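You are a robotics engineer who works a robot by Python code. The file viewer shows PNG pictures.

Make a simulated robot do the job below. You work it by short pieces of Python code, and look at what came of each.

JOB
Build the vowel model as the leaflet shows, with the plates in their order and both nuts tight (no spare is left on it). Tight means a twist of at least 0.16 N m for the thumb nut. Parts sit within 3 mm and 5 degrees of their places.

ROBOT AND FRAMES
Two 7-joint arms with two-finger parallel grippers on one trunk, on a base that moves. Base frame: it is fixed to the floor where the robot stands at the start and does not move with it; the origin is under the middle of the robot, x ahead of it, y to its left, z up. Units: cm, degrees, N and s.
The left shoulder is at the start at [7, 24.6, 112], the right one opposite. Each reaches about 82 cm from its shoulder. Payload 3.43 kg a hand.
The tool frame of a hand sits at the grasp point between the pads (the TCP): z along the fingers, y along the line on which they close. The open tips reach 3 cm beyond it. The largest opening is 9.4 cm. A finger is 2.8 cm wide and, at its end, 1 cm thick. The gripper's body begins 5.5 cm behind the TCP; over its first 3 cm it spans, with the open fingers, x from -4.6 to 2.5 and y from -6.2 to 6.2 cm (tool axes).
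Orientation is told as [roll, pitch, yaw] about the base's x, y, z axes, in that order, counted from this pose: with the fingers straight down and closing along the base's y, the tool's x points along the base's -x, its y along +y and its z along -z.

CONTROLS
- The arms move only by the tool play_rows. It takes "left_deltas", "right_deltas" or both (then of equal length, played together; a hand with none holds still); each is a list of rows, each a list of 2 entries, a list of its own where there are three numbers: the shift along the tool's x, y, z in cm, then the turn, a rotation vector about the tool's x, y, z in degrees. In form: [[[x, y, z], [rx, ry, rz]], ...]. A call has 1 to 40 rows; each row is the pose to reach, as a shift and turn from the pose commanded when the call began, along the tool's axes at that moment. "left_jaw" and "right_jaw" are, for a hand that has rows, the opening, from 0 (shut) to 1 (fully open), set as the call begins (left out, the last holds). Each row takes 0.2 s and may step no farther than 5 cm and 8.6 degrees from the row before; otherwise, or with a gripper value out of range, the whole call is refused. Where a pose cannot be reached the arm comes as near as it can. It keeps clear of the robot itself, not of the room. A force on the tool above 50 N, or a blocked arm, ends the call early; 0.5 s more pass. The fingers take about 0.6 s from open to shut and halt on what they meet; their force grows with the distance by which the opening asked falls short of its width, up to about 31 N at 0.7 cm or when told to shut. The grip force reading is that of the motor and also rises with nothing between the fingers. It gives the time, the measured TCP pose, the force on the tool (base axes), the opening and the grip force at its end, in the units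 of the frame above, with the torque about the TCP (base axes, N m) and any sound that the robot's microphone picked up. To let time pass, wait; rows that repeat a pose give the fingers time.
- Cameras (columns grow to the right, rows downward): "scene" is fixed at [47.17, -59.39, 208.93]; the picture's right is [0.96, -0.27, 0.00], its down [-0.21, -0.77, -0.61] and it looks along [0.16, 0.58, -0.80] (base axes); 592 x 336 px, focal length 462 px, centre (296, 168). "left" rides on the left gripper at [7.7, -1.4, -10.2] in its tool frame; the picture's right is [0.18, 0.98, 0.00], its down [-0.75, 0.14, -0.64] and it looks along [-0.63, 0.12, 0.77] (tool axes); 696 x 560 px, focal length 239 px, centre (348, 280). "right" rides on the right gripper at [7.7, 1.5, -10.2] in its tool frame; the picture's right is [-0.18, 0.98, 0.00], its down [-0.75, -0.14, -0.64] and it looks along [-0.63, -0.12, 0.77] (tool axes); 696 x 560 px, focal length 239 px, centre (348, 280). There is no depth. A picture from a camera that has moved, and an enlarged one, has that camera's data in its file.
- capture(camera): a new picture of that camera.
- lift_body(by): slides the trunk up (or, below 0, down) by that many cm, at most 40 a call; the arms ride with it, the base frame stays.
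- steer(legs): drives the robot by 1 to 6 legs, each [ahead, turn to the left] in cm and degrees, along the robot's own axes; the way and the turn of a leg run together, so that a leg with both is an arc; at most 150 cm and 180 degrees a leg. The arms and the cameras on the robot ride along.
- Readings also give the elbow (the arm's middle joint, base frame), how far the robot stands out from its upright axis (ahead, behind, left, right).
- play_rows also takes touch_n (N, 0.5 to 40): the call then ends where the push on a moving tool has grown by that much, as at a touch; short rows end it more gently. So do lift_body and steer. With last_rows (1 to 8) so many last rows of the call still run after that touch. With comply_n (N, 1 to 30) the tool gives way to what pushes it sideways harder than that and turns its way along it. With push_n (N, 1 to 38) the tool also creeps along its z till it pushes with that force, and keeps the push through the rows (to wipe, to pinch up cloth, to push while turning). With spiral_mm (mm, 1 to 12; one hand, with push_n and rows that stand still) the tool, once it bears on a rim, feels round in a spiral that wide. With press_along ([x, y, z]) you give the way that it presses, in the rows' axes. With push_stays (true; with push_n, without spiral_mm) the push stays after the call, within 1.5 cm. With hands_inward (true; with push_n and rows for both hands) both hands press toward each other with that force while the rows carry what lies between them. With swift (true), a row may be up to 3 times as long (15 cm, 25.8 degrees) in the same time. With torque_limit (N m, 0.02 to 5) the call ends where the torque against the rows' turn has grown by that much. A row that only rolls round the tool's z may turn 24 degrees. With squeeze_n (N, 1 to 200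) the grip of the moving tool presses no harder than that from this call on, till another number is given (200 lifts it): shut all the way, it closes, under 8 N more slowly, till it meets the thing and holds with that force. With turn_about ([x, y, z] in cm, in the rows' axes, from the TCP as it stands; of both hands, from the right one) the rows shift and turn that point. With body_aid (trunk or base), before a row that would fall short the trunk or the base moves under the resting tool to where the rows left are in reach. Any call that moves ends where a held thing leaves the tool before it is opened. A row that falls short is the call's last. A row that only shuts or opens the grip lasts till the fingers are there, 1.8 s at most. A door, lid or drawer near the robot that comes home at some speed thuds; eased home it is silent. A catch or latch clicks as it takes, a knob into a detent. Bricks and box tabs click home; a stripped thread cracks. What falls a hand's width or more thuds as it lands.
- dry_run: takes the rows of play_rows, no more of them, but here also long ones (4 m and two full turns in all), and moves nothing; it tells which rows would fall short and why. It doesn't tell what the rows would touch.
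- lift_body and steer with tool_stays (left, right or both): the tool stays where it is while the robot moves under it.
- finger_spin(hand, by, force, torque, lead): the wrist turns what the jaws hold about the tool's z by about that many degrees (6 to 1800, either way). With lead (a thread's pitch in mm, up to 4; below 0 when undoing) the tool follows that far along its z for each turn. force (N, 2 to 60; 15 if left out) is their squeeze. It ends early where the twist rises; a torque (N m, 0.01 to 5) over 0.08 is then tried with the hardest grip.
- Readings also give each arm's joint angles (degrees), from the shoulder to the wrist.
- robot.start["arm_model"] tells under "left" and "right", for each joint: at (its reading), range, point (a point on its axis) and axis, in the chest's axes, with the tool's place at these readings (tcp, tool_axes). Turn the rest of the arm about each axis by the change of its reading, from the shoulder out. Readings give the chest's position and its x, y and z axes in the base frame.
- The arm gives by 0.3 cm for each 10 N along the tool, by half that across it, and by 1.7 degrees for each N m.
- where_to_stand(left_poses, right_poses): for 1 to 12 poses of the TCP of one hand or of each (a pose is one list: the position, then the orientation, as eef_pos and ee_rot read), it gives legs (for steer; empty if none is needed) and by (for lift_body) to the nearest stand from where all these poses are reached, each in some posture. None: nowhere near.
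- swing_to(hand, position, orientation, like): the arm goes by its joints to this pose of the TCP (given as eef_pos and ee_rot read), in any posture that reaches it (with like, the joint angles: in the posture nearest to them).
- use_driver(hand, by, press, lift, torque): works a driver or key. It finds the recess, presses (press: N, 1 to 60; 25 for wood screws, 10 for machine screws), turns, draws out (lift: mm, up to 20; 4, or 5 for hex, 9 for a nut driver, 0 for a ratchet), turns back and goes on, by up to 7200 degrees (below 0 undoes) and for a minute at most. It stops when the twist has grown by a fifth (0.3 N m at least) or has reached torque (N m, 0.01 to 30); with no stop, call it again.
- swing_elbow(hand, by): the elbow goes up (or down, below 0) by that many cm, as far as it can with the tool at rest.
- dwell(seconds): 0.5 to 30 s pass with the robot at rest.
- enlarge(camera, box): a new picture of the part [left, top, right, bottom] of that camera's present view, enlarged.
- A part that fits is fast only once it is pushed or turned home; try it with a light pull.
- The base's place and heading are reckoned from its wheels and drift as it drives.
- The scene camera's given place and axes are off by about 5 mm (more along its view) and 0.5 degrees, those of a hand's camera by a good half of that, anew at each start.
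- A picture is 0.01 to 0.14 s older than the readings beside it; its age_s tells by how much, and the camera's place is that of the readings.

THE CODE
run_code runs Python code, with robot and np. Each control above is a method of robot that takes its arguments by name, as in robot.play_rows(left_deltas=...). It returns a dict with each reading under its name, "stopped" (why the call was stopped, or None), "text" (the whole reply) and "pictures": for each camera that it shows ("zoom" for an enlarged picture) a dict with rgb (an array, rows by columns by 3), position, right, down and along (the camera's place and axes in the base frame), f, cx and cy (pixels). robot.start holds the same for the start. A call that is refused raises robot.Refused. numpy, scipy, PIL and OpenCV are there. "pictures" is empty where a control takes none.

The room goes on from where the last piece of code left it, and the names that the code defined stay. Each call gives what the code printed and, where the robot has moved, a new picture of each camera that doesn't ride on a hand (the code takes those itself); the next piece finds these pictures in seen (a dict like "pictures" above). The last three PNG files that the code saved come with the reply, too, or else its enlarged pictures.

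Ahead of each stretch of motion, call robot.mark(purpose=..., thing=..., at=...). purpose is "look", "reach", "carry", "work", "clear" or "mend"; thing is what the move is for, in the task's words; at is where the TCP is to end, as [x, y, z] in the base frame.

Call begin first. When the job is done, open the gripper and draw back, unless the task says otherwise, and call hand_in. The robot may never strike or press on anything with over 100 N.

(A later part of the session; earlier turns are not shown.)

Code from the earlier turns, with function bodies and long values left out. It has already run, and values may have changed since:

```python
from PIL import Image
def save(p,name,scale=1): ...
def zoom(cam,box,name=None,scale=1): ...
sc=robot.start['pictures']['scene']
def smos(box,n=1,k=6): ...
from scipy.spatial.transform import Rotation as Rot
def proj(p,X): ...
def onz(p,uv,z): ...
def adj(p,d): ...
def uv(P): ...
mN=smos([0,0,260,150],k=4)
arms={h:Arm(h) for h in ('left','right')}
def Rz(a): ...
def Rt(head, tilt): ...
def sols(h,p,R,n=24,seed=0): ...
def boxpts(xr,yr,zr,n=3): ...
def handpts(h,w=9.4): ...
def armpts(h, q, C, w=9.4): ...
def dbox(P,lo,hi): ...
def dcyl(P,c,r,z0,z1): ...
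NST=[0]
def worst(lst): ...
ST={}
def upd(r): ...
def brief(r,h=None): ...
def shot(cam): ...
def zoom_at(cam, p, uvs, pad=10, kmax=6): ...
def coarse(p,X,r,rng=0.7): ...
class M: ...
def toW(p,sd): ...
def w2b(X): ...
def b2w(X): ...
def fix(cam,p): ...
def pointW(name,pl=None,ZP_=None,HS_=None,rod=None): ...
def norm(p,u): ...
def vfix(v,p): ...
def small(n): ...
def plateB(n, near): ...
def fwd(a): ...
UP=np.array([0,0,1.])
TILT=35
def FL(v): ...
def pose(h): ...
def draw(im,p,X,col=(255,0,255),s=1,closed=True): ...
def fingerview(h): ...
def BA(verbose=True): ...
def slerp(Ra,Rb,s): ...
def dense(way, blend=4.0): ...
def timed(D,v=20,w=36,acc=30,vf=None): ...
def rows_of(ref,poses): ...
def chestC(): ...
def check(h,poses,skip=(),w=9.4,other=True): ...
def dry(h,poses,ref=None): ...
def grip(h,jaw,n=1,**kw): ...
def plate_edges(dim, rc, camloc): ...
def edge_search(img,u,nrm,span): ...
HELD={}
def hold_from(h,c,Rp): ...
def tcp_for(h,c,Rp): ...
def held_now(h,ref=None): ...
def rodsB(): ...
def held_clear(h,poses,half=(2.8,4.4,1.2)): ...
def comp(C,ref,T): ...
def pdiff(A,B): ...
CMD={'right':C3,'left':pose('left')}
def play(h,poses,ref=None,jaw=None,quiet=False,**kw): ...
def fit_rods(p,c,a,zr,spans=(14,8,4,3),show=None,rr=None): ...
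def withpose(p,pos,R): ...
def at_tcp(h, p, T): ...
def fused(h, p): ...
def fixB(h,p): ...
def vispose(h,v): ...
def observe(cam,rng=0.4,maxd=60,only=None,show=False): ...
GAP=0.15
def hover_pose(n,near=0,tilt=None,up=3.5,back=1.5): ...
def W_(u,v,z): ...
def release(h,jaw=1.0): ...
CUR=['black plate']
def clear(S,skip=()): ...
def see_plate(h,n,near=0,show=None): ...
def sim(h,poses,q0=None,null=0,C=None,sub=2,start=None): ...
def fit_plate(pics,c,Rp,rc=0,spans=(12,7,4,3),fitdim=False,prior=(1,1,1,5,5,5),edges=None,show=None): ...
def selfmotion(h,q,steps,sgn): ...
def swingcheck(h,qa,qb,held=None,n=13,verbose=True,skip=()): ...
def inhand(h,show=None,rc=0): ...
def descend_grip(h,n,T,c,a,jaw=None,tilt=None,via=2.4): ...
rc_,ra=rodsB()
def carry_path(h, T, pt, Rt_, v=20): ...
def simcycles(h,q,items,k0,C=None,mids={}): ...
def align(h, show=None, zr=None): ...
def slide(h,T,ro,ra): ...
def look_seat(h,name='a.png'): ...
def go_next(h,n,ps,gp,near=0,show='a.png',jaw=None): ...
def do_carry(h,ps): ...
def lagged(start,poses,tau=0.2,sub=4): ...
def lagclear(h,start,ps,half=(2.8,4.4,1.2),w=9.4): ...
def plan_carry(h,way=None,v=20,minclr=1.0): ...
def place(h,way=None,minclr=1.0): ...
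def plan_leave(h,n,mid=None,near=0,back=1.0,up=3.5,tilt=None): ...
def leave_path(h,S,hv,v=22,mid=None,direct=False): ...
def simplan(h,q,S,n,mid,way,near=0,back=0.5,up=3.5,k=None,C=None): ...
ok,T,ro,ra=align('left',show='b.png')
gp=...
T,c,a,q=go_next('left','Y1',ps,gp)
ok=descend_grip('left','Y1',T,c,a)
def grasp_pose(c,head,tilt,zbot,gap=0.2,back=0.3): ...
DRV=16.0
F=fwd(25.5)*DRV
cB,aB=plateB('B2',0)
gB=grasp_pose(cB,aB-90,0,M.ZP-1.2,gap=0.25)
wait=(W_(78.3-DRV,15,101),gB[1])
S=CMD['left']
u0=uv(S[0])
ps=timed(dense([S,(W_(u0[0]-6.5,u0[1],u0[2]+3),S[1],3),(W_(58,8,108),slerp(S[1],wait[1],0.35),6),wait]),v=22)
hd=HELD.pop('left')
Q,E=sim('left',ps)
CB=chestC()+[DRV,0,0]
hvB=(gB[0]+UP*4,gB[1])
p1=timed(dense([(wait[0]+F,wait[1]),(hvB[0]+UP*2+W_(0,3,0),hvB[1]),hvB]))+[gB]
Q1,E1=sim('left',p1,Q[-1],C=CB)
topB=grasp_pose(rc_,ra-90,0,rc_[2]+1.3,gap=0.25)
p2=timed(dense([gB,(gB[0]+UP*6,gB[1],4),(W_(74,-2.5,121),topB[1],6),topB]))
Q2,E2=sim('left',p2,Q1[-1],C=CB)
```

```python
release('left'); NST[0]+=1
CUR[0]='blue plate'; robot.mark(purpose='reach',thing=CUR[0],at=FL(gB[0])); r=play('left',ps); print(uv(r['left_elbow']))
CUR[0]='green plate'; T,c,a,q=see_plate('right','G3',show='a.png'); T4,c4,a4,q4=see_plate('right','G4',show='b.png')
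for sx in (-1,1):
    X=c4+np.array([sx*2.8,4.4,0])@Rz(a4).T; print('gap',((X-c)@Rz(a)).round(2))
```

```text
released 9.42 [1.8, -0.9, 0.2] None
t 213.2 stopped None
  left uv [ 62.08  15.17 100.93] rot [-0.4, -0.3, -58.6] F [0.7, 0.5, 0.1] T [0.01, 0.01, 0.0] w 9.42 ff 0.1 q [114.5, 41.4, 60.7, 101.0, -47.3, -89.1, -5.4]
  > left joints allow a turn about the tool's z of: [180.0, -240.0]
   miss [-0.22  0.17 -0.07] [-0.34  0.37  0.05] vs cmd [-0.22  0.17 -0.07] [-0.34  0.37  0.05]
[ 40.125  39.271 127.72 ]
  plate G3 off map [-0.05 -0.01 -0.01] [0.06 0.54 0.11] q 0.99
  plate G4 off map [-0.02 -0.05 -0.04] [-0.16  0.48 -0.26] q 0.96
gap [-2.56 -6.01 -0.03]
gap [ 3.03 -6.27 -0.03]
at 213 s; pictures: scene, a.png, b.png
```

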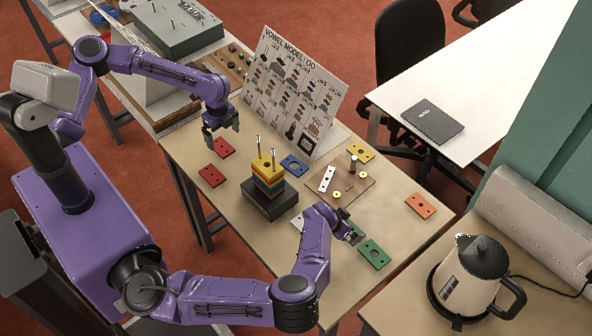

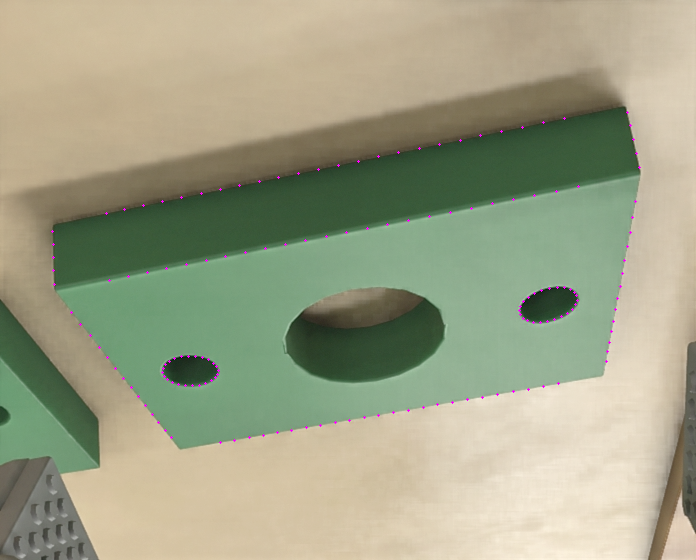

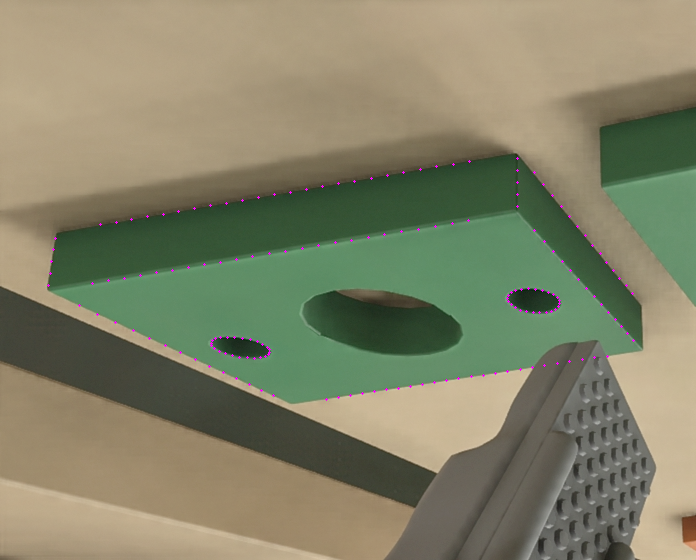

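```python
ok=descend_grip('right','G3',T,c+fwd(a+90)*0.03,a)
if ok: print(place('right',way=[(67,-23,100,0.5),(62.5,-17.5,121.5,0.9)]))
```

```text
t 215.3 stopped None
  right uv [ 73.68 -30.8   88.46] rot [0.0, -35.2, 25.2] F [-0.9, 0.2, -0.6] T [0.0, -0.04, -0.02] w 9.39 ff 0.1 q [102.3, 47.3, 47.4, 93.8, -112.9, -41.5, 81.8]
  > right joints allow a turn about the tool's z of: [100.0, -330.0]
   miss [0.09 0.08 0.13] [-0.   -0.2  -0.01] vs cmd [ 0.06  0.01 -0.02] [-0.01 -0.34  0.11]
  grip 8.75 31.0 [0.0, -0.6, 0.3]
  in hand [ 0.28 -0.01  2.44] moved [-0.   -0.01  0.02] [ 0.07  0.56 -0.12] q 0.98
  check right 16 rows {'board': 1.1, 'rods': 1.7, 'stack': 5.5, 'box': 7.5} other arm 9.4 margin 24 err 0.0
  lagged {'board': 1.1, 'rods': 1.3, 'stack': 5.6, 'box': 7.6} sim end [138.  22.  65. 107. -61. -79. 102.] j4max 120.0 j6max -42.0 margin 24 err 0.0
  dry every row is in reach
t 220.1 stopped None
  right uv [ 62.76  -5.79 118.52] rot [0.0, -35.4, 26.4] F [0.2, -1.1, -0.5] T [0.01, 0.03, 0.0] w 8.75 ff 30.9 q [138.6, 22.7, 64.6, 106.7, -60.9, -79.2, 101.8]
  > right joints allow a turn about the tool's z of: [100.0, -290.0]
   miss [ 0.02 -0.21  0.01] [ 0.06  0.16 -0.15] vs cmd [ 0.02 -0.21  0.01] [ 0.06  0.16 -0.15]
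  in hand [ 0.28 -0.01  2.43] moved [-0. -0.  0.] q 0.95 | rods-map [-0.06 -0.03  0.  ] q 0.88 | plate-rods [-0.   -0.16  2.48] [0.22 0.19 0.  ]
  slide t 225.9 touch seat miss -0.01 F [-0.4, -0.8, 0.9] q [128.7, 19.3, 57.4, 112.3, -80.6, -69.7, 113.2] w 8.75
True
at 226 s; pictures: scene, b.png, a.png
```

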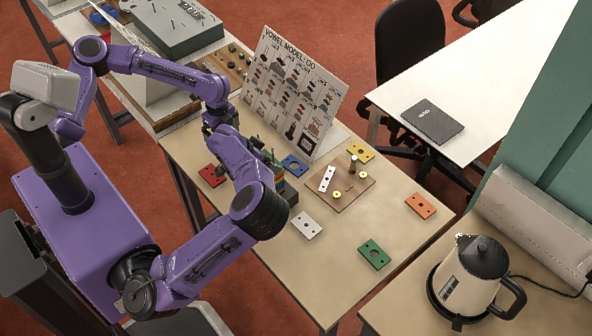

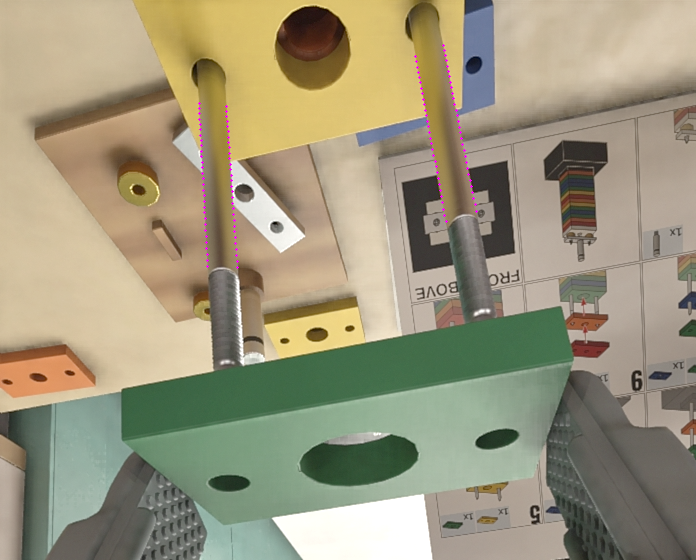

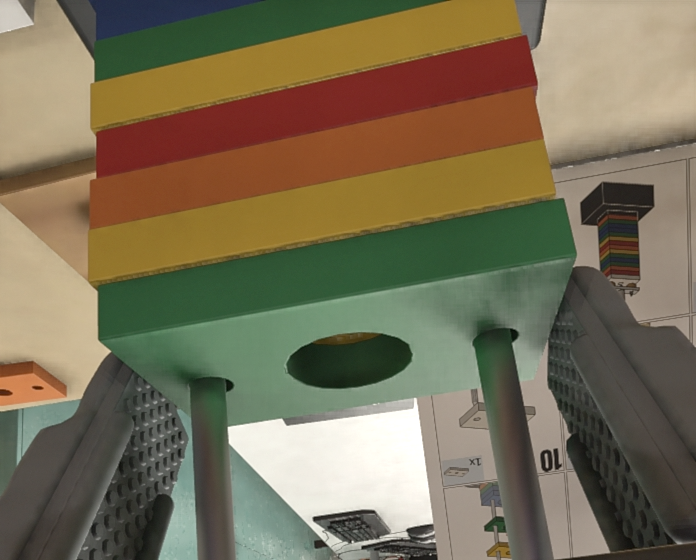

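```python
h='right'; S=CMD[h]; u0=uv(S[0]); hv4,gp4=hover_pose('G4',tilt=20,up=5,back=0.5); wait=(hv4[0]-F,hv4[1])
ps=timed(dense([S,(W_(u0[0]-6.5,u0[1],u0[2]+3),S[1],3),(W_(59,-24,107),slerp(S[1],wait[1],0.6),8),(wait[0]+W_(0.5,3,3),wait[1],4),wait]),v=22)
NST[0]+=1; check(h,ps[2:]); Q,E=sim(h,ps); print(Q[-1].round(),Q[:,3].max(),E.max()); dry(h,ps,S)
def runsim(h,q,C,legs,w=9.4):
    cur=None
    for name,way in legs:
        Q,E=sim(h,timed(dense(way)),q,C=C); q=Q[-1]
        print(name,q.round(),'j4',Q[:,3].min().round(),Q[:,3].max().round(),'j6max',Q[:,5].max().round(),'margin',round(min(arms[h].margin(x) for x in Q)),'err',E.max().round(1),worst([clear(armpts(h,x,C,w),skip=('table',)) for x in Q[1:]]))
    return q
def top_(t,hd=0): return grasp_pose(rc_,ra+hd,t,rc_[2]+1.3,gap=GAP)
def seat_(t,k,hd=0): return grasp_pose(rc_,ra+hd,t,M.rod[4]+1.2*(k-1),gap=GAP)
def upw(P,z,dx=0,dy=0): return (P[0]+W_(dx,dy,z),P[1])
g3=hover_pose('O3',tilt=20)[1]; gW=hover_pose('W',tilt=10)[1]; n1=(w2b(small('nut1')[0])+UP*1.9,Rt(25.5,0)); n2=(w2b(small('nut2')[0])+UP*1.9,Rt(25.5,0))
NST[0]=12
q=runsim(h,Q[-1],CB,[('G4',[hv4,gp4]),('top',[gp4,upw(gp4,6),(W_(65,-18,121),top_(20)[1]),top_(20)]),('seat',[top_(20),seat_(20,13)]),
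 ('O3',[seat_(20,13),upw(seat_(20,13),10),(W_(66,-20,118),g3[1]),upw(g3,8,-4),g3]),('top',[g3,upw(g3,6),(W_(66,-18,121),top_(20)[1]),top_(20)]),('seat',[top_(20),seat_(20,14)]),
 ('W',[seat_(20,14),upw(seat_(20,14),9),(W_(64,-21,118),gW[1]),gW]),('top',[gW,upw(gW,6),(W_(64,-18,121),top_(10)[1]),top_(10)]),('seat',[top_(10),seat_(10,16)]),
 ('nut1',[seat_(10,16),upw(seat_(10,16),6),(W_(74,-19,116),n1[1]),upw(n1,8),n1]),('rod',[n1,upw(n1,8),(W_(70,-14,120),n1[1]),(W_(64,-2.4,118),n1[1])]),('nut2',[(W_(64,-2.4,118),n1[1]),(W_(78,-14,118),n1[1]),upw(n2,10),n2])])
NST[0]=10
```

```text
check right 13 rows {'stack': 1.9, 'rods': 2.5, 'table': 5.2} other arm 9.5 margin 15 err 0.0
[132.  88.  33. 121. -90. -71.  60.] 129.42233877025177 0.0014608439441907003
  dry: every row is in reach
G4 [125.  80.  29. 116. -97. -58.  62.] j4 116.0 121.0 j6max -58.0 margin 23 err 0.0 {'kettle': 6.6}
top [153.  25.  68. 123. -32. -83. 107.] j4 116.0 136.0 j6max -58.0 margin 8 err 0.0 {'rods': 1.8, 'kettle': 6.6, 'stack': 9.6}
seat [147.  21.  62. 130. -51. -69. 114.] j4 123.0 130.0 j6max -69.0 margin 14 err 0.0 {'stack': 0.3, 'rods': 1.1}
O3 [ 91.  34.  57.  49. -58. -55.  31.] j4 49.0 132.0 j6max -55.0 margin 12 err 0.0 {'stack': 0.8, 'rods': 1.1, 'board': 9.1, 'kettle': 9.7}
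top [155.  25.  67. 123. -32. -82. 105.] j4 49.0 128.0 j6max -55.0 margin 12 err 0.0 {'rods': 1.8, 'board': 9.2, 'stack': 9.6}
seat [149.  21.  61. 130. -47. -69. 111.] j4 123.0 130.0 j6max -69.0 margin 14 err 0.0 {'rods': 1.1, 'stack': 1.4}
W [115.  47.  39. 132. -94. -63. 102.] j4 124.0 139.0 j6max -63.0 margin 5 err 0.0 {'rods': 1.1, 'box': 1.6, 'stack': 1.9, 'board': 8.7}
top [151.  24.  66. 116. -22. -87. 100.] j4 116.0 138.0 j6max -63.0 margin 6 err 0.0 {'box': 1.6, 'rods': 1.9, 'stack': 3.5, 'board': 8.7}
seat [147.  22.  63. 122. -32. -77. 101.] j4 116.0 122.0 j6max -77.0 margin 19 err 0.0 {'rods': 1.1, 'stack': 3.8}
nut1 [107.  30.  49.  91. -55. -68.  70.] j4 91.0 122.0 j6max -68.0 margin 20 err 0.0 {'board': -1.3, 'rods': 0.8, 'stack': 4.3, 'mic': 5.8, 'box': 7.9}
rod [146.  16.  66. 106. -11. -91.  98.] j4 91.0 107.0 j6max -68.0 margin 24 err 0.0 {'board': -0.7, 'rods': 1.2, 'mic': 6.0, 'stack': 6.5, 'box': 8.4}
nut2 [ 94.  13.  54.  47. -39. -80.  50.] j4 47.0 106.0 j6max -80.0 margin 24 err 0.0 {'board': -1.2, 'mic': -0.5, 'rods': 1.1, 'leaflet': 9.0, 'stack': 9.3}
at 226 s; pictures: scene
```

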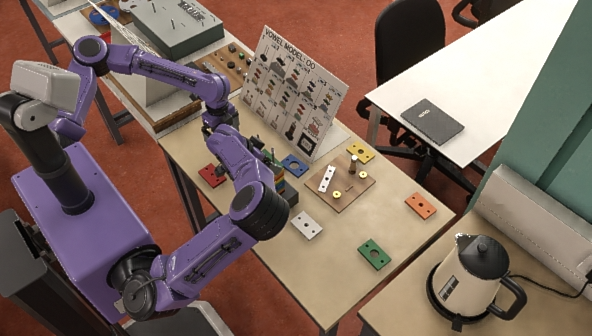

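```python
release('right'); NST[0]+=1
CUR[0]='green plate'; robot.mark(purpose='reach',thing=CUR[0],at=FL(gp4[0])); r=play('right',ps)
C=chestC()
for h in ('left','right'):
    print(h,worst([clear(armpts(h,np.array(ST[h+'_joint angles']),C+[d,0,0])) for d in np.linspace(0,DRV+1,7)]))
print(ST['stands out'],ST['robot x, y, heading'],C)
```

```text
released 9.39 [0.5, 0.0, -0.3] None
t 229.8 stopped None
  right uv [ 57.32 -41.47  93.31] rot [0.0, -20.4, 23.1] F [0.3, -0.2, -0.9] T [0.0, -0.04, -0.03] w 9.39 ff 0.0 q [133.9, 89.0, 31.2, 121.0, -90.9, -71.1, 59.5]
  > right joints allow a turn about the tool's z of: [110.0, -230.0]
   miss [-0.05 -0.13 -0.08] [-0.02 -0.4   0.3 ] vs cmd [-0.05 -0.13 -0.08] [-0.02 -0.4   0.3 ]
left {'neigh': 3.9, 'leaflet': 5.4}
right {'table': 5.3, 'kettle': 6.2}
[57.2, 27.2, 49.6, 60.2] [11.39, 2.44, 25.5] [ 11.412  -2.74  119.66 ]
at 230 s; pictures: scene
```

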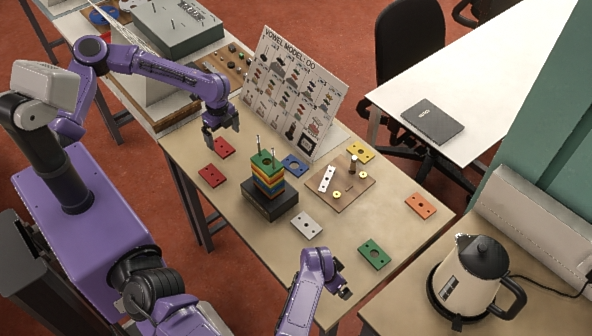

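```python
robot.mark(purpose='reach',thing='blue plate',at=FL(gB[0]))
r=robot.steer(legs=[[DRV,0]]); brief(r); print(r['robot x, y, heading'],chestC())
M.stand[2]=M.stand[1].copy(); M.cur=2
for h in ('left','right'): CMD[h]=pose(h)
pL,vL2=observe('left',0.8,show=True); pR,vR2=observe('right',0.8,show=True); BA(2)
```

```text
t 231.6 stopped None
  left uv [ 78.27  15.07 100.98] rot [-0.4, -0.1, -58.6] F [-0.1, 0.2, -0.2] T [-0.01, 0.03, 0.01] w 9.42 ff 0.0 q [114.5, 41.3, 60.6, 100.9, -47.5, -89.1, -5.3]
  right uv [ 73.39 -41.55  93.3 ] rot [-0.2, -20.1, 23.0] F [0.6, -0.4, -0.6] T [-0.04, 0.03, 0.01] w 9.39 ff 0.1 q [133.8, 88.5, 31.2, 120.7, -90.5, -71.2, 59.6]
[25.86, 9.1, 25.6] [ 27.596  -2.537 119.71 ]
left saw B2a B2b R1b R2a R2b
right saw G4a G4b O3a O3b
dL [-0.018 -0.223 -0.027 -0.181 -0.313  0.283] sd [0.019 0.039 0.041]
dR [-0.097  0.094  0.625 -0.038 -0.03   0.136] sd [0.017 0.037 0.038]
finger [1.346 4.775 2.889] [ 0.4 -0.4 -0.2 -2.2  0.4 -0.1  0.1  1.3  0.1 -0.  -0.3  1.  -0.9 -0.4  1.  -0.4]
ZP 86.181+-0.042 HS 6.400 stand [ 0.29  -0.077 -0.14 ] rod [63.809 -5.565] 0.82 [113.874  91.311]
rms [0.09, 0.07, 0.02, 0.03, 0.05, 0.03] last e [ 0.016  0.022 -0.012 -0.015  0.024  0.013]
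at 232 s; pictures: scene, left.png, right.png
```

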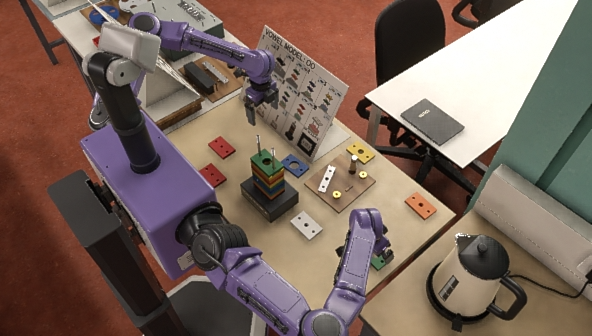

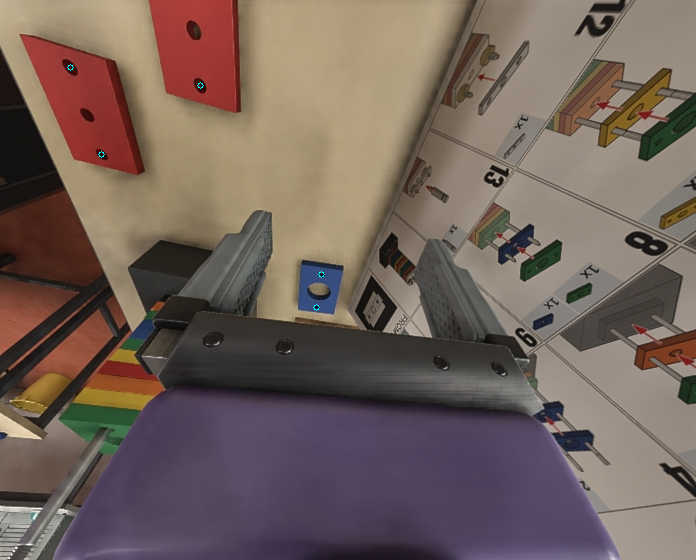

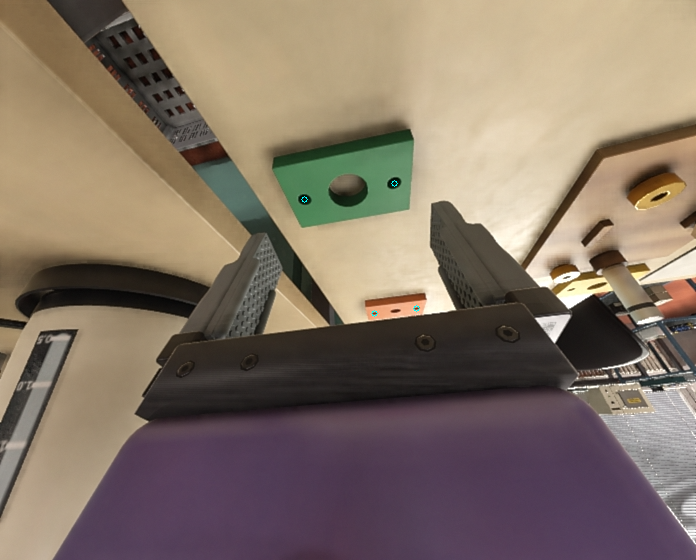

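```python
h='left'; CMD[h]=vispose(h,vL2); CMD['right']=vispose('right',vR2)
cB,aB=plateB('B2',0); gB=grasp_pose(cB,aB-90,0,M.ZP-1.2,gap=0.25); hvB=(gB[0]+UP*4,gB[1])
ps=timed(dense([CMD[h],(hvB[0]+UP*2.5+W_(0,3.5,0),hvB[1]),hvB]),v=18); w1,dm=check(h,ps,w=6.8); print(lagclear(h,CMD[h],ps,w=7.5)); 
CUR[0]='blue plate'; robot.mark(purpose='reach',thing=CUR[0],at=FL(gB[0]))
r=play(h,ps,jaw=0.72)
T,c,a,q=see_plate(h,'B2',show='a.png'); pL=shot(h); save(pL,'b.png',1.5)
```

```text
check left 9 rows {'leaflet': 2.7, 'box': 3.7, 'neigh': 4.0, 'table': 4.3, 'board': 5.5, 'stack': 6.5, 'rods': 6.8} other arm 29.9 margin 36 err 0.0
{'leaflet': 2.4, 'box': 3.4, 'board': 5.6, 'stack': 6.5, 'rods': 9.0}
t 233.9 stopped None
  left uv [78.2  -0.66 92.45] rot [0.1, 0.1, -58.5] F [-0.1, 0.4, -0.3] T [-0.02, 0.0, -0.02] w 6.8 ff 0.0 q [101.7, 13.3, 61.5, 85.0, -53.3, -77.9, 3.7]
  > left joints allow a turn about the tool's z of: [190.0, -210.0]
   miss [-0.14  0.04  0.22] [ 0.11 -0.09  0.25] vs cmd [-0.14  0.04  0.22] [ 0.11 -0.09  0.25]
  plate B2 off map [0.07 0.03 0.02] [-0.24  0.11  0.05] q 0.98
at 234 s; pictures: scene, a.png, b.png
```

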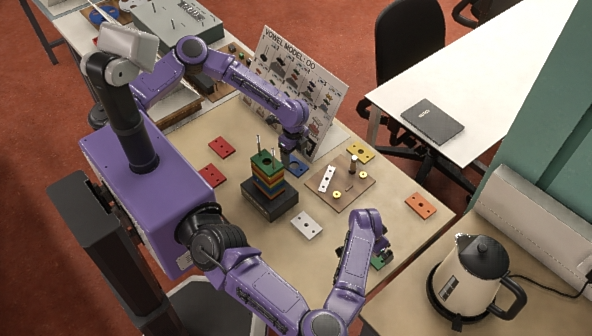

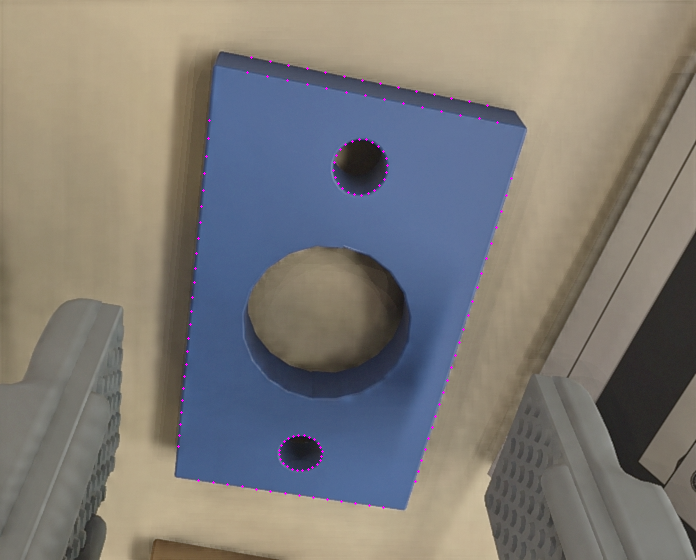

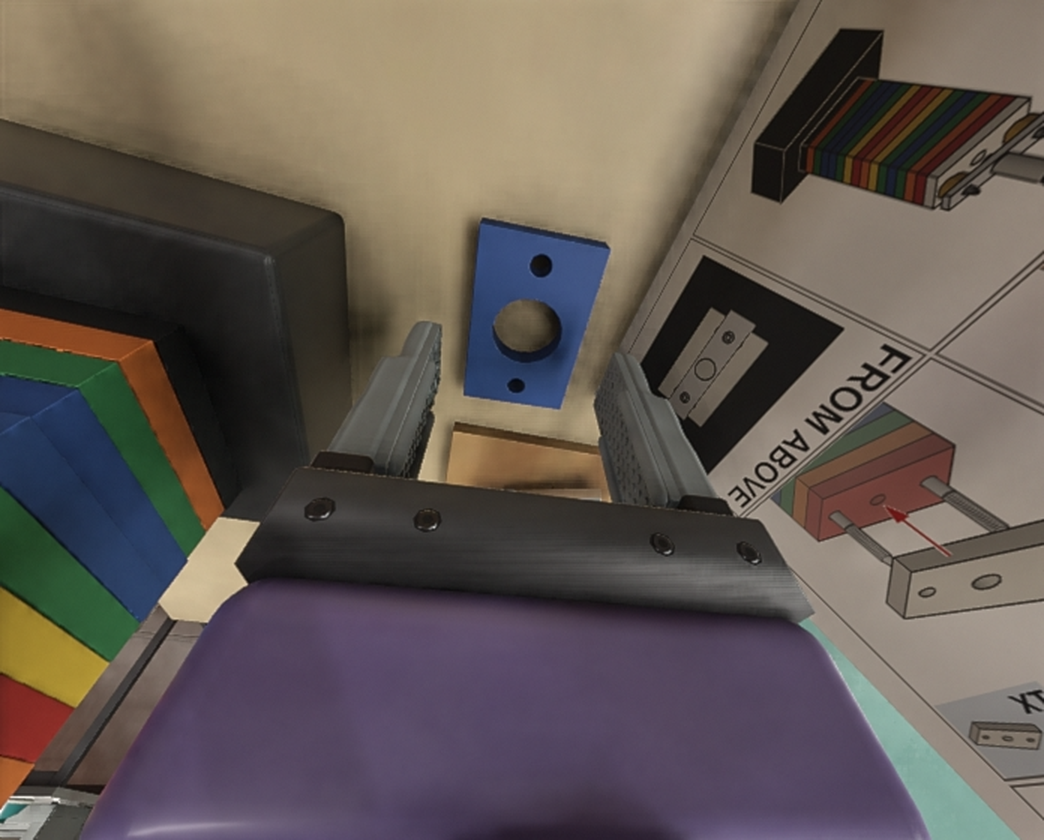

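```python
pq=at_tcp(h,pL,T)
for u in ((615,347),(700,187)): print('leaflet foot',((onz(pq,np.array(u)/1.5,M.ZP-1.0)-c)@Rz(a)).round(2))
def descend_grip(h,n,T,c,a,jaw=None,tilt=None,via=2.4,turn=0,gap=None):
    pg,Rg=grasp_pose(c,a+turn,TILT if tilt is None else tilt,c[2]-1.18,gap=GAP if gap is None else gap)
    robot.mark(purpose='reach',thing=CUR[0],at=FL(pg))
    ps=timed(dense([T,(pg+UP*via,Rg),(pg,Rg)],1.0),v=5)
    r=play(h,ps,T,jaw=jaw,touch_n=4)
    if r['stopped']: print('TOUCH on the way down'); return False
    r=robot.play_rows(**{h+'_deltas':[[[0,0,0],[0,0,0]]],h+'_jaw':0.0}); upd(r); print('  grip',r[h+'_gripper_width'],r[h+'_finger_force'],r[h+'_force'])
    HELD[h]=((c-pg)@Rg,Rg.T@Rz(a)); M.gone.add(n); return True
ok=descend_grip(h,'B2',T,c,a,tilt=0,turn=-90,gap=0.3)
if ok: ok,ps=plan_carry(h,way=[(75,-1.5,104,0.5),(72.5,-3,121,1.0)],minclr=-1); print(ok); inhand(h,show='a.png')
```

```text
leaflet foot [ 4.91 -0.46 -1.02]
leaflet foot [ 5.82  7.1  -1.02]
t 236.0 stopped None
  left uv [78.46 -0.76 88.24] rot [-0.2, -0.2, -59.1] F [0.7, 0.4, 0.5] T [0.0, 0.0, -0.02] w 6.8 ff 0.0 q [96.9, 12.0, 60.5, 81.8, -57.0, -74.7, 1.4]
  > left joints allow a turn about the tool's z of: [180.0, -210.0]
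   miss [ 0.05 -0.09 -0.09] [-0.22  0.18 -0.4 ] vs cmd [-0.07 -0.04  0.09] [-0.02  0.08 -0.17]
  grip 5.5 30.8 [0.2, 0.4, -0.3]
  in hand [0.07 0.   2.13] moved [ 0.    0.07 -0.01] [-0.08  0.01  0.14] q 0.89
  check left 14 rows {'leaflet': -0.2, 'stack': 2.1, 'box': 2.4, 'rods': 2.7, 'board': 5.2} other arm 28.0 margin 35 err 0.0
  lagged {'leaflet': -0.2, 'rods': 1.3, 'stack': 2.2, 'board': 2.2, 'box': 2.2} sim end [ 135.   15.   77.  102.  -16. -100.   20.] j4max 102.0 j6max -75.0 margin 35 err 0.01
  dry every row is in reach
True
  in hand [0.07 0.   2.13] moved [0. 0. 0.] [ 0.04 -0.    0.01] q 0.88
at 237 s; pictures: scene, a.png
```

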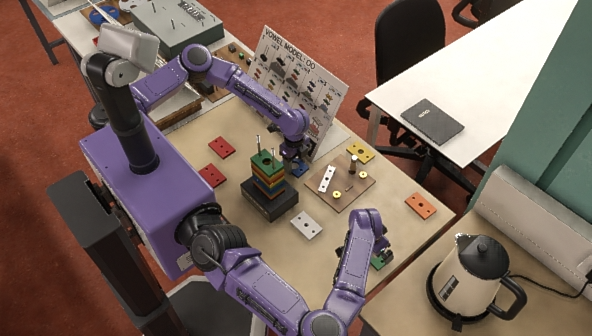

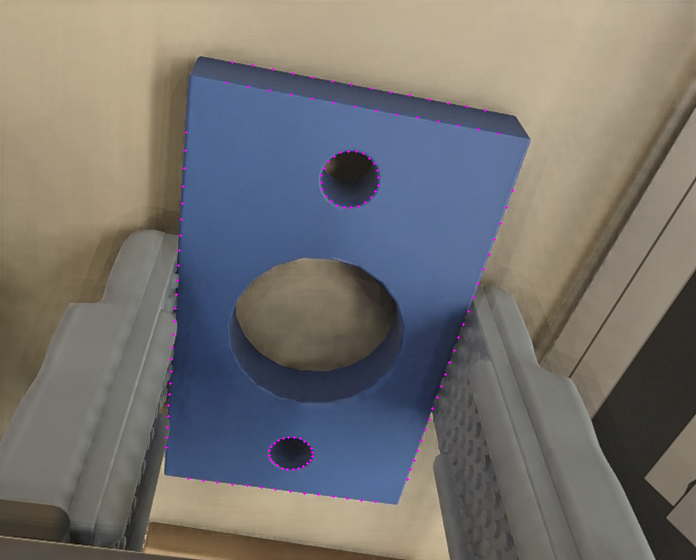

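```python
ok=do_carry(h,ps)
pL,vv=observe('left'); BA(); Tv=vispose(h,vv); T,p,q=inhand(h); print(pdiff(Tv,T),pdiff(Tv,CMD[h]))
rc_,ra=rodsB(); cp,Rp=held_now(h,Tv); print('plate-rods',uv(cp-rc_),Rot.from_matrix(Rz(ra).T@Rp).as_rotvec(degrees=True))
def rodlines(im,z,rc_,ra,zlo,rr=0.39,s=1):
    for g in (1,-1):
        P=rc_+g*3.2*fwd(ra+90); d=P-z['position']; d[2]=0; d/=np.linalg.norm(d); n=np.array([-d[1],d[0],0])
        for sg in (1,-1): draw(im,z,[np.r_[P[:2],zlo]+sg*n*rr,P+sg*n*rr-UP*0.9,P+sg*n*0.17],closed=False,s=s)
        th=np.linspace(0,2*np.pi,30); draw(im,z,np.r_[P[:2],zlo]+rr*np.c_[np.cos(th),np.sin(th),0*th],(0,255,255),s=s)
z=at_tcp(h,zoom(h,[270,85,420,206]),Tv); im=(np.clip(z['rgb']/220.,0,1)**0.7*255).astype(np.uint8); rodlines(im,z,rc_,ra,M.rod[4]+1.2*NST[0]); Image.fromarray(im).resize((1044,840),Image.LANCZOS).save('a.png')
cS=adj(sc,M.d['scene']); ctr=b2w(cp); zs=zoom_at('scene',sc,proj(cS,np.array([ctr,ctr-UP*6])),pad=15); save(zs,'b.png',2)
```

```text
t 240.2 stopped None
  left uv [ 63.66  -5.55 118.53] rot [0.2, -0.2, -63.6] F [-0.6, -0.6, -0.6] T [0.02, 0.01, 0.02] w 5.5 ff 30.9 q [135.1, 15.2, 77.1, 101.9, -16.6, -99.8, 20.6]
  > left joints allow a turn about the tool's z of: [250.0, -190.0]
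   miss [-0.15  0.09  0.02] [-0.28 -0.2   0.22] vs cmd [-0.15  0.09  0.02] [-0.28 -0.2   0.22]
left saw Y3a Y3b
ZP 86.182+-0.042 HS 6.400 stand [ 0.288 -0.079 -0.143] rod [63.814 -5.564] 0.82 [113.875  91.311]
rms [0.07, 0.02, 0.03, 0.04, 0.03, 0.02] last e [-0.006 -0.002  0.005  0.004 -0.019 -0.002]
  in hand [ 0.07 -0.    2.13] moved [-0. -0.  0.] [-0.04  0.02 -0.03] q 0.88
(array([-0.01, -0.  , -0.01]), array([ 0.  ,  0.02, -0.01])) (array([-0.14,  0.03,  0.02]), array([-0.25, -0.18,  0.22]))
plate-rods [-0.142  0.017  2.527] [-0.255 -0.161  0.196]
at 240 s; pictures: scene, a.png, b.png
```

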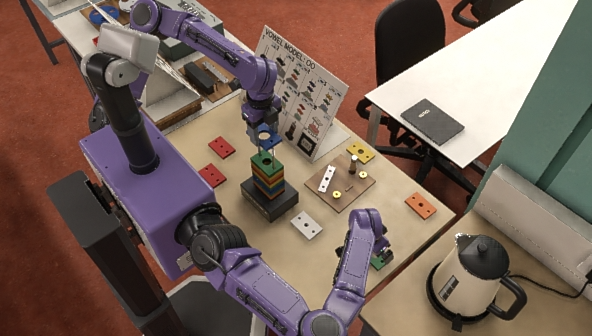

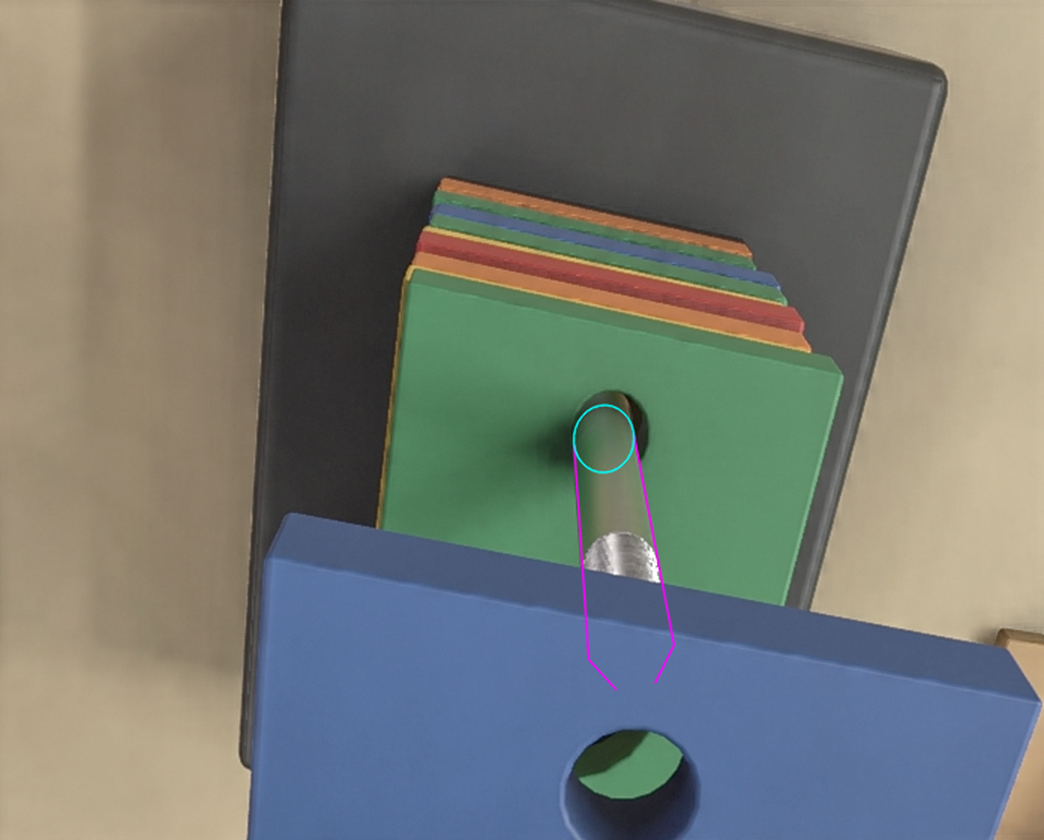

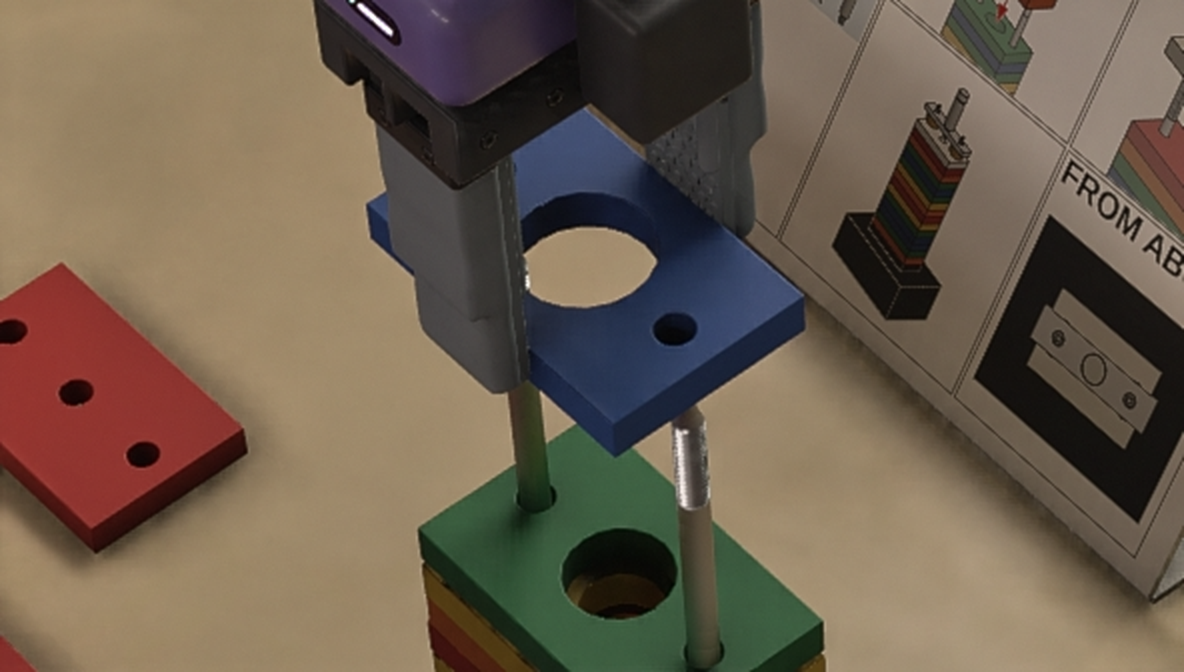

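```python
ok=slide(h,Tv,rc_,ra); print(ok)
z=zoom(h,[240,130,460,307]); save(z,'a.png',1.2)
zs=zoom_at('scene',sc,proj(cS,np.array([ctr-UP*3,ctr-UP*12])),pad=15); save(zs,'b.png',2)
```

```text
slide t 245.5 touch seat miss 0.09 F [0.5, 0.5, -0.1] q [126.0, 14.0, 71.2, 109.6, -34.0, -85.1, 20.2] w 5.5
True
at 245 s; pictures: scene, a.png, b.png
```

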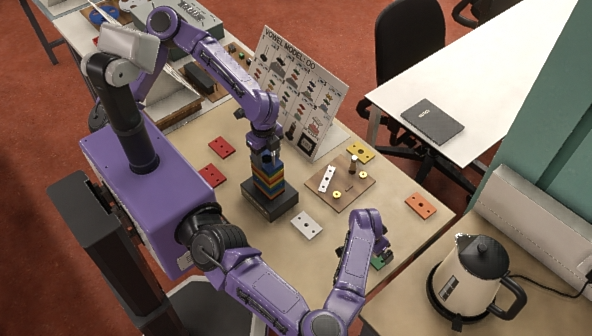

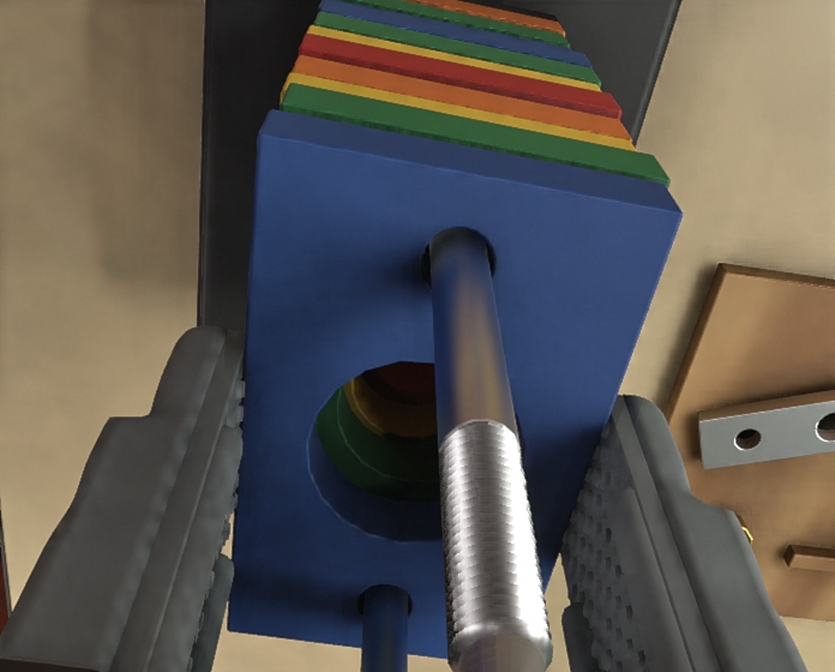

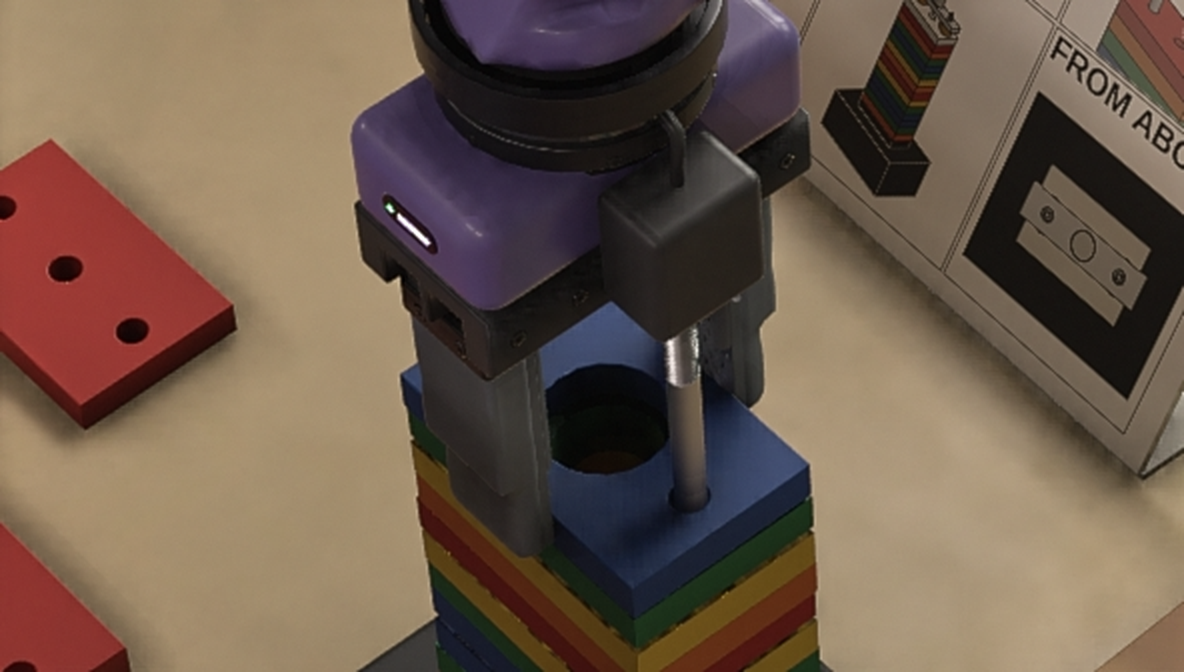

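```python
h='left'; S=CMD[h]; cR1,aR1=plateB('R1',0); gR=grasp_pose(cR1,aR1-90,0,M.ZP-1.2,gap=0.25); hvR=(gR[0]+UP*3.5,gR[1])
ps=timed(dense([S,(S[0]+UP*4.5,S[1],2),(S[0]+UP*4.5+W_(0.2,14,0),S[1],7),(hvR[0]+UP*3+W_(0,-1,0),hvR[1],4),hvR]),v=22)
NST[0]+=1; hd=HELD.pop(h); check(h,ps[2:],w=7.3); print([worst([clear(np.c_[uv(p+handpts(h,7.3)@R.T),np.zeros(len(handpts(h)))],skip=('table',))]) for p,R in lagged(S,ps)[:32:4]]); Q,E=sim(h,ps+[gR]); print(Q[-1].round(),Q[:,3].max()); dry(h,ps+[gR],S)
release(h,0.78)
CUR[0]='red plate'; robot.mark(purpose='reach',thing=CUR[0],at=FL(gR[0])); r=play(h,ps)
CUR[0]='green plate'; T,c,a,q=see_plate('right','G4',show='a.png')
```

```text
check left 12 rows {'neigh': -2.2, 'rods': 3.1, 'stack': 3.6, 'table': 3.8} other arm 26.9 margin 10 err 0.0
[{'rods': 0.4, 'stack': 0.8}, {'rods': 0.4, 'stack': 0.8}, {'stack': 1.0, 'rods': 1.1}, {'stack': 2.4, 'rods': 2.6}, {'rods': 3.2, 'stack': 3.3}, {'rods': 3.5, 'stack': 3.6}, {'rods': 5.3, 'stack': 5.4}, {'rods': 6.6, 'stack': 8.2}]
[107.  66.  48. 129. -80. -77.  -4.] 133.73451231409896
  dry: every row is in reach
released 7.3 [-0.5, 0.4, 2.0] None
t 249.4 stopped None
  left uv [64.55 22.27 91.84] rot [0.1, 0.4, -62.9] F [-0.2, -0.8, -0.3] T [0.0, -0.01, -0.01] w 7.3 ff 0.1 q [113.5, 68.3, 48.4, 131.4, -73.1, -83.0, -3.3]
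  > left joints allow a turn about the tool's z of: [170.0, -180.0]
  > the left forearm leant on something, up to 25 N
   miss [0.14 0.1  0.11] [ 0.4  -0.09 -0.29] vs cmd [0.14 0.1  0.11] [ 0.4  -0.09 -0.29]
  plate G4 off map [ 0.05 -0.01  0.02] [ 0.03  0.76 -0.05] q 0.97
at 249 s; pictures: scene, a.png
```

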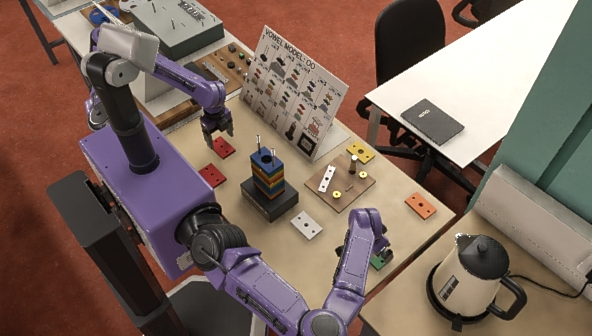

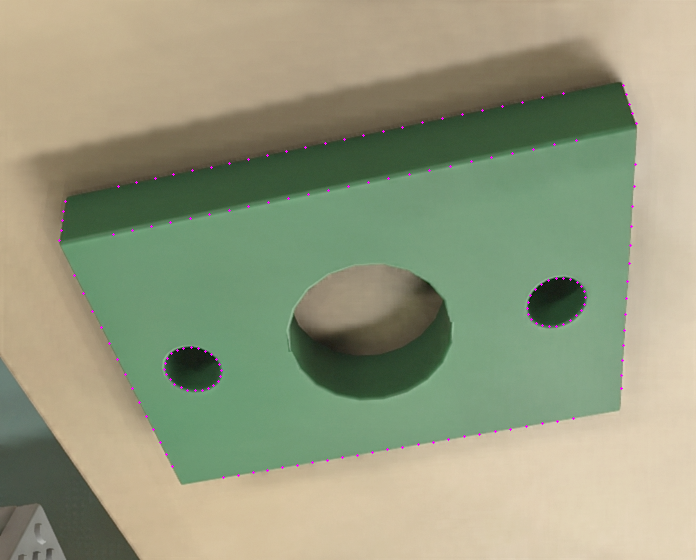

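```python
mN2=smos([0,0,260,150],k=4); Image.fromarray(np.vstack([mN['rgb'],mN2['rgb']])).resize((1352,1560),Image.LANCZOS).save('a.png')
print(uv(ST['left_elbow']),ST['left_force'],ST['left_torque'],ST['left_joint angles'],chestC())
q=np.array(ST['left_joint angles']); P=arms['left'].fk(q)[2]+chestC(); print(P.round(1))
save(shot('left'),'b.png',1.5)
```

```text
[ 46.927  48.048 122.86 ] [-0.2, -0.8, -0.3] [0.0, -0.01, -0.01] [113.5, 68.3, 48.4, 131.4, -73.1, -83.0, -3.3] [ 27.351  -2.609 119.67 ]
[[ 34.3  15.1 119.7]
 [ 34.3  22.  119.7]
 [ 37.3  30.1 121. ]
 [ 46.8  48.1 123. ]
 [ 54.2  40.8 118.9]
 [ 64.5  22.1 111.1]
 [ 64.5  22.2 105.6]]
at 249 s; pictures: a.png, b.png
```

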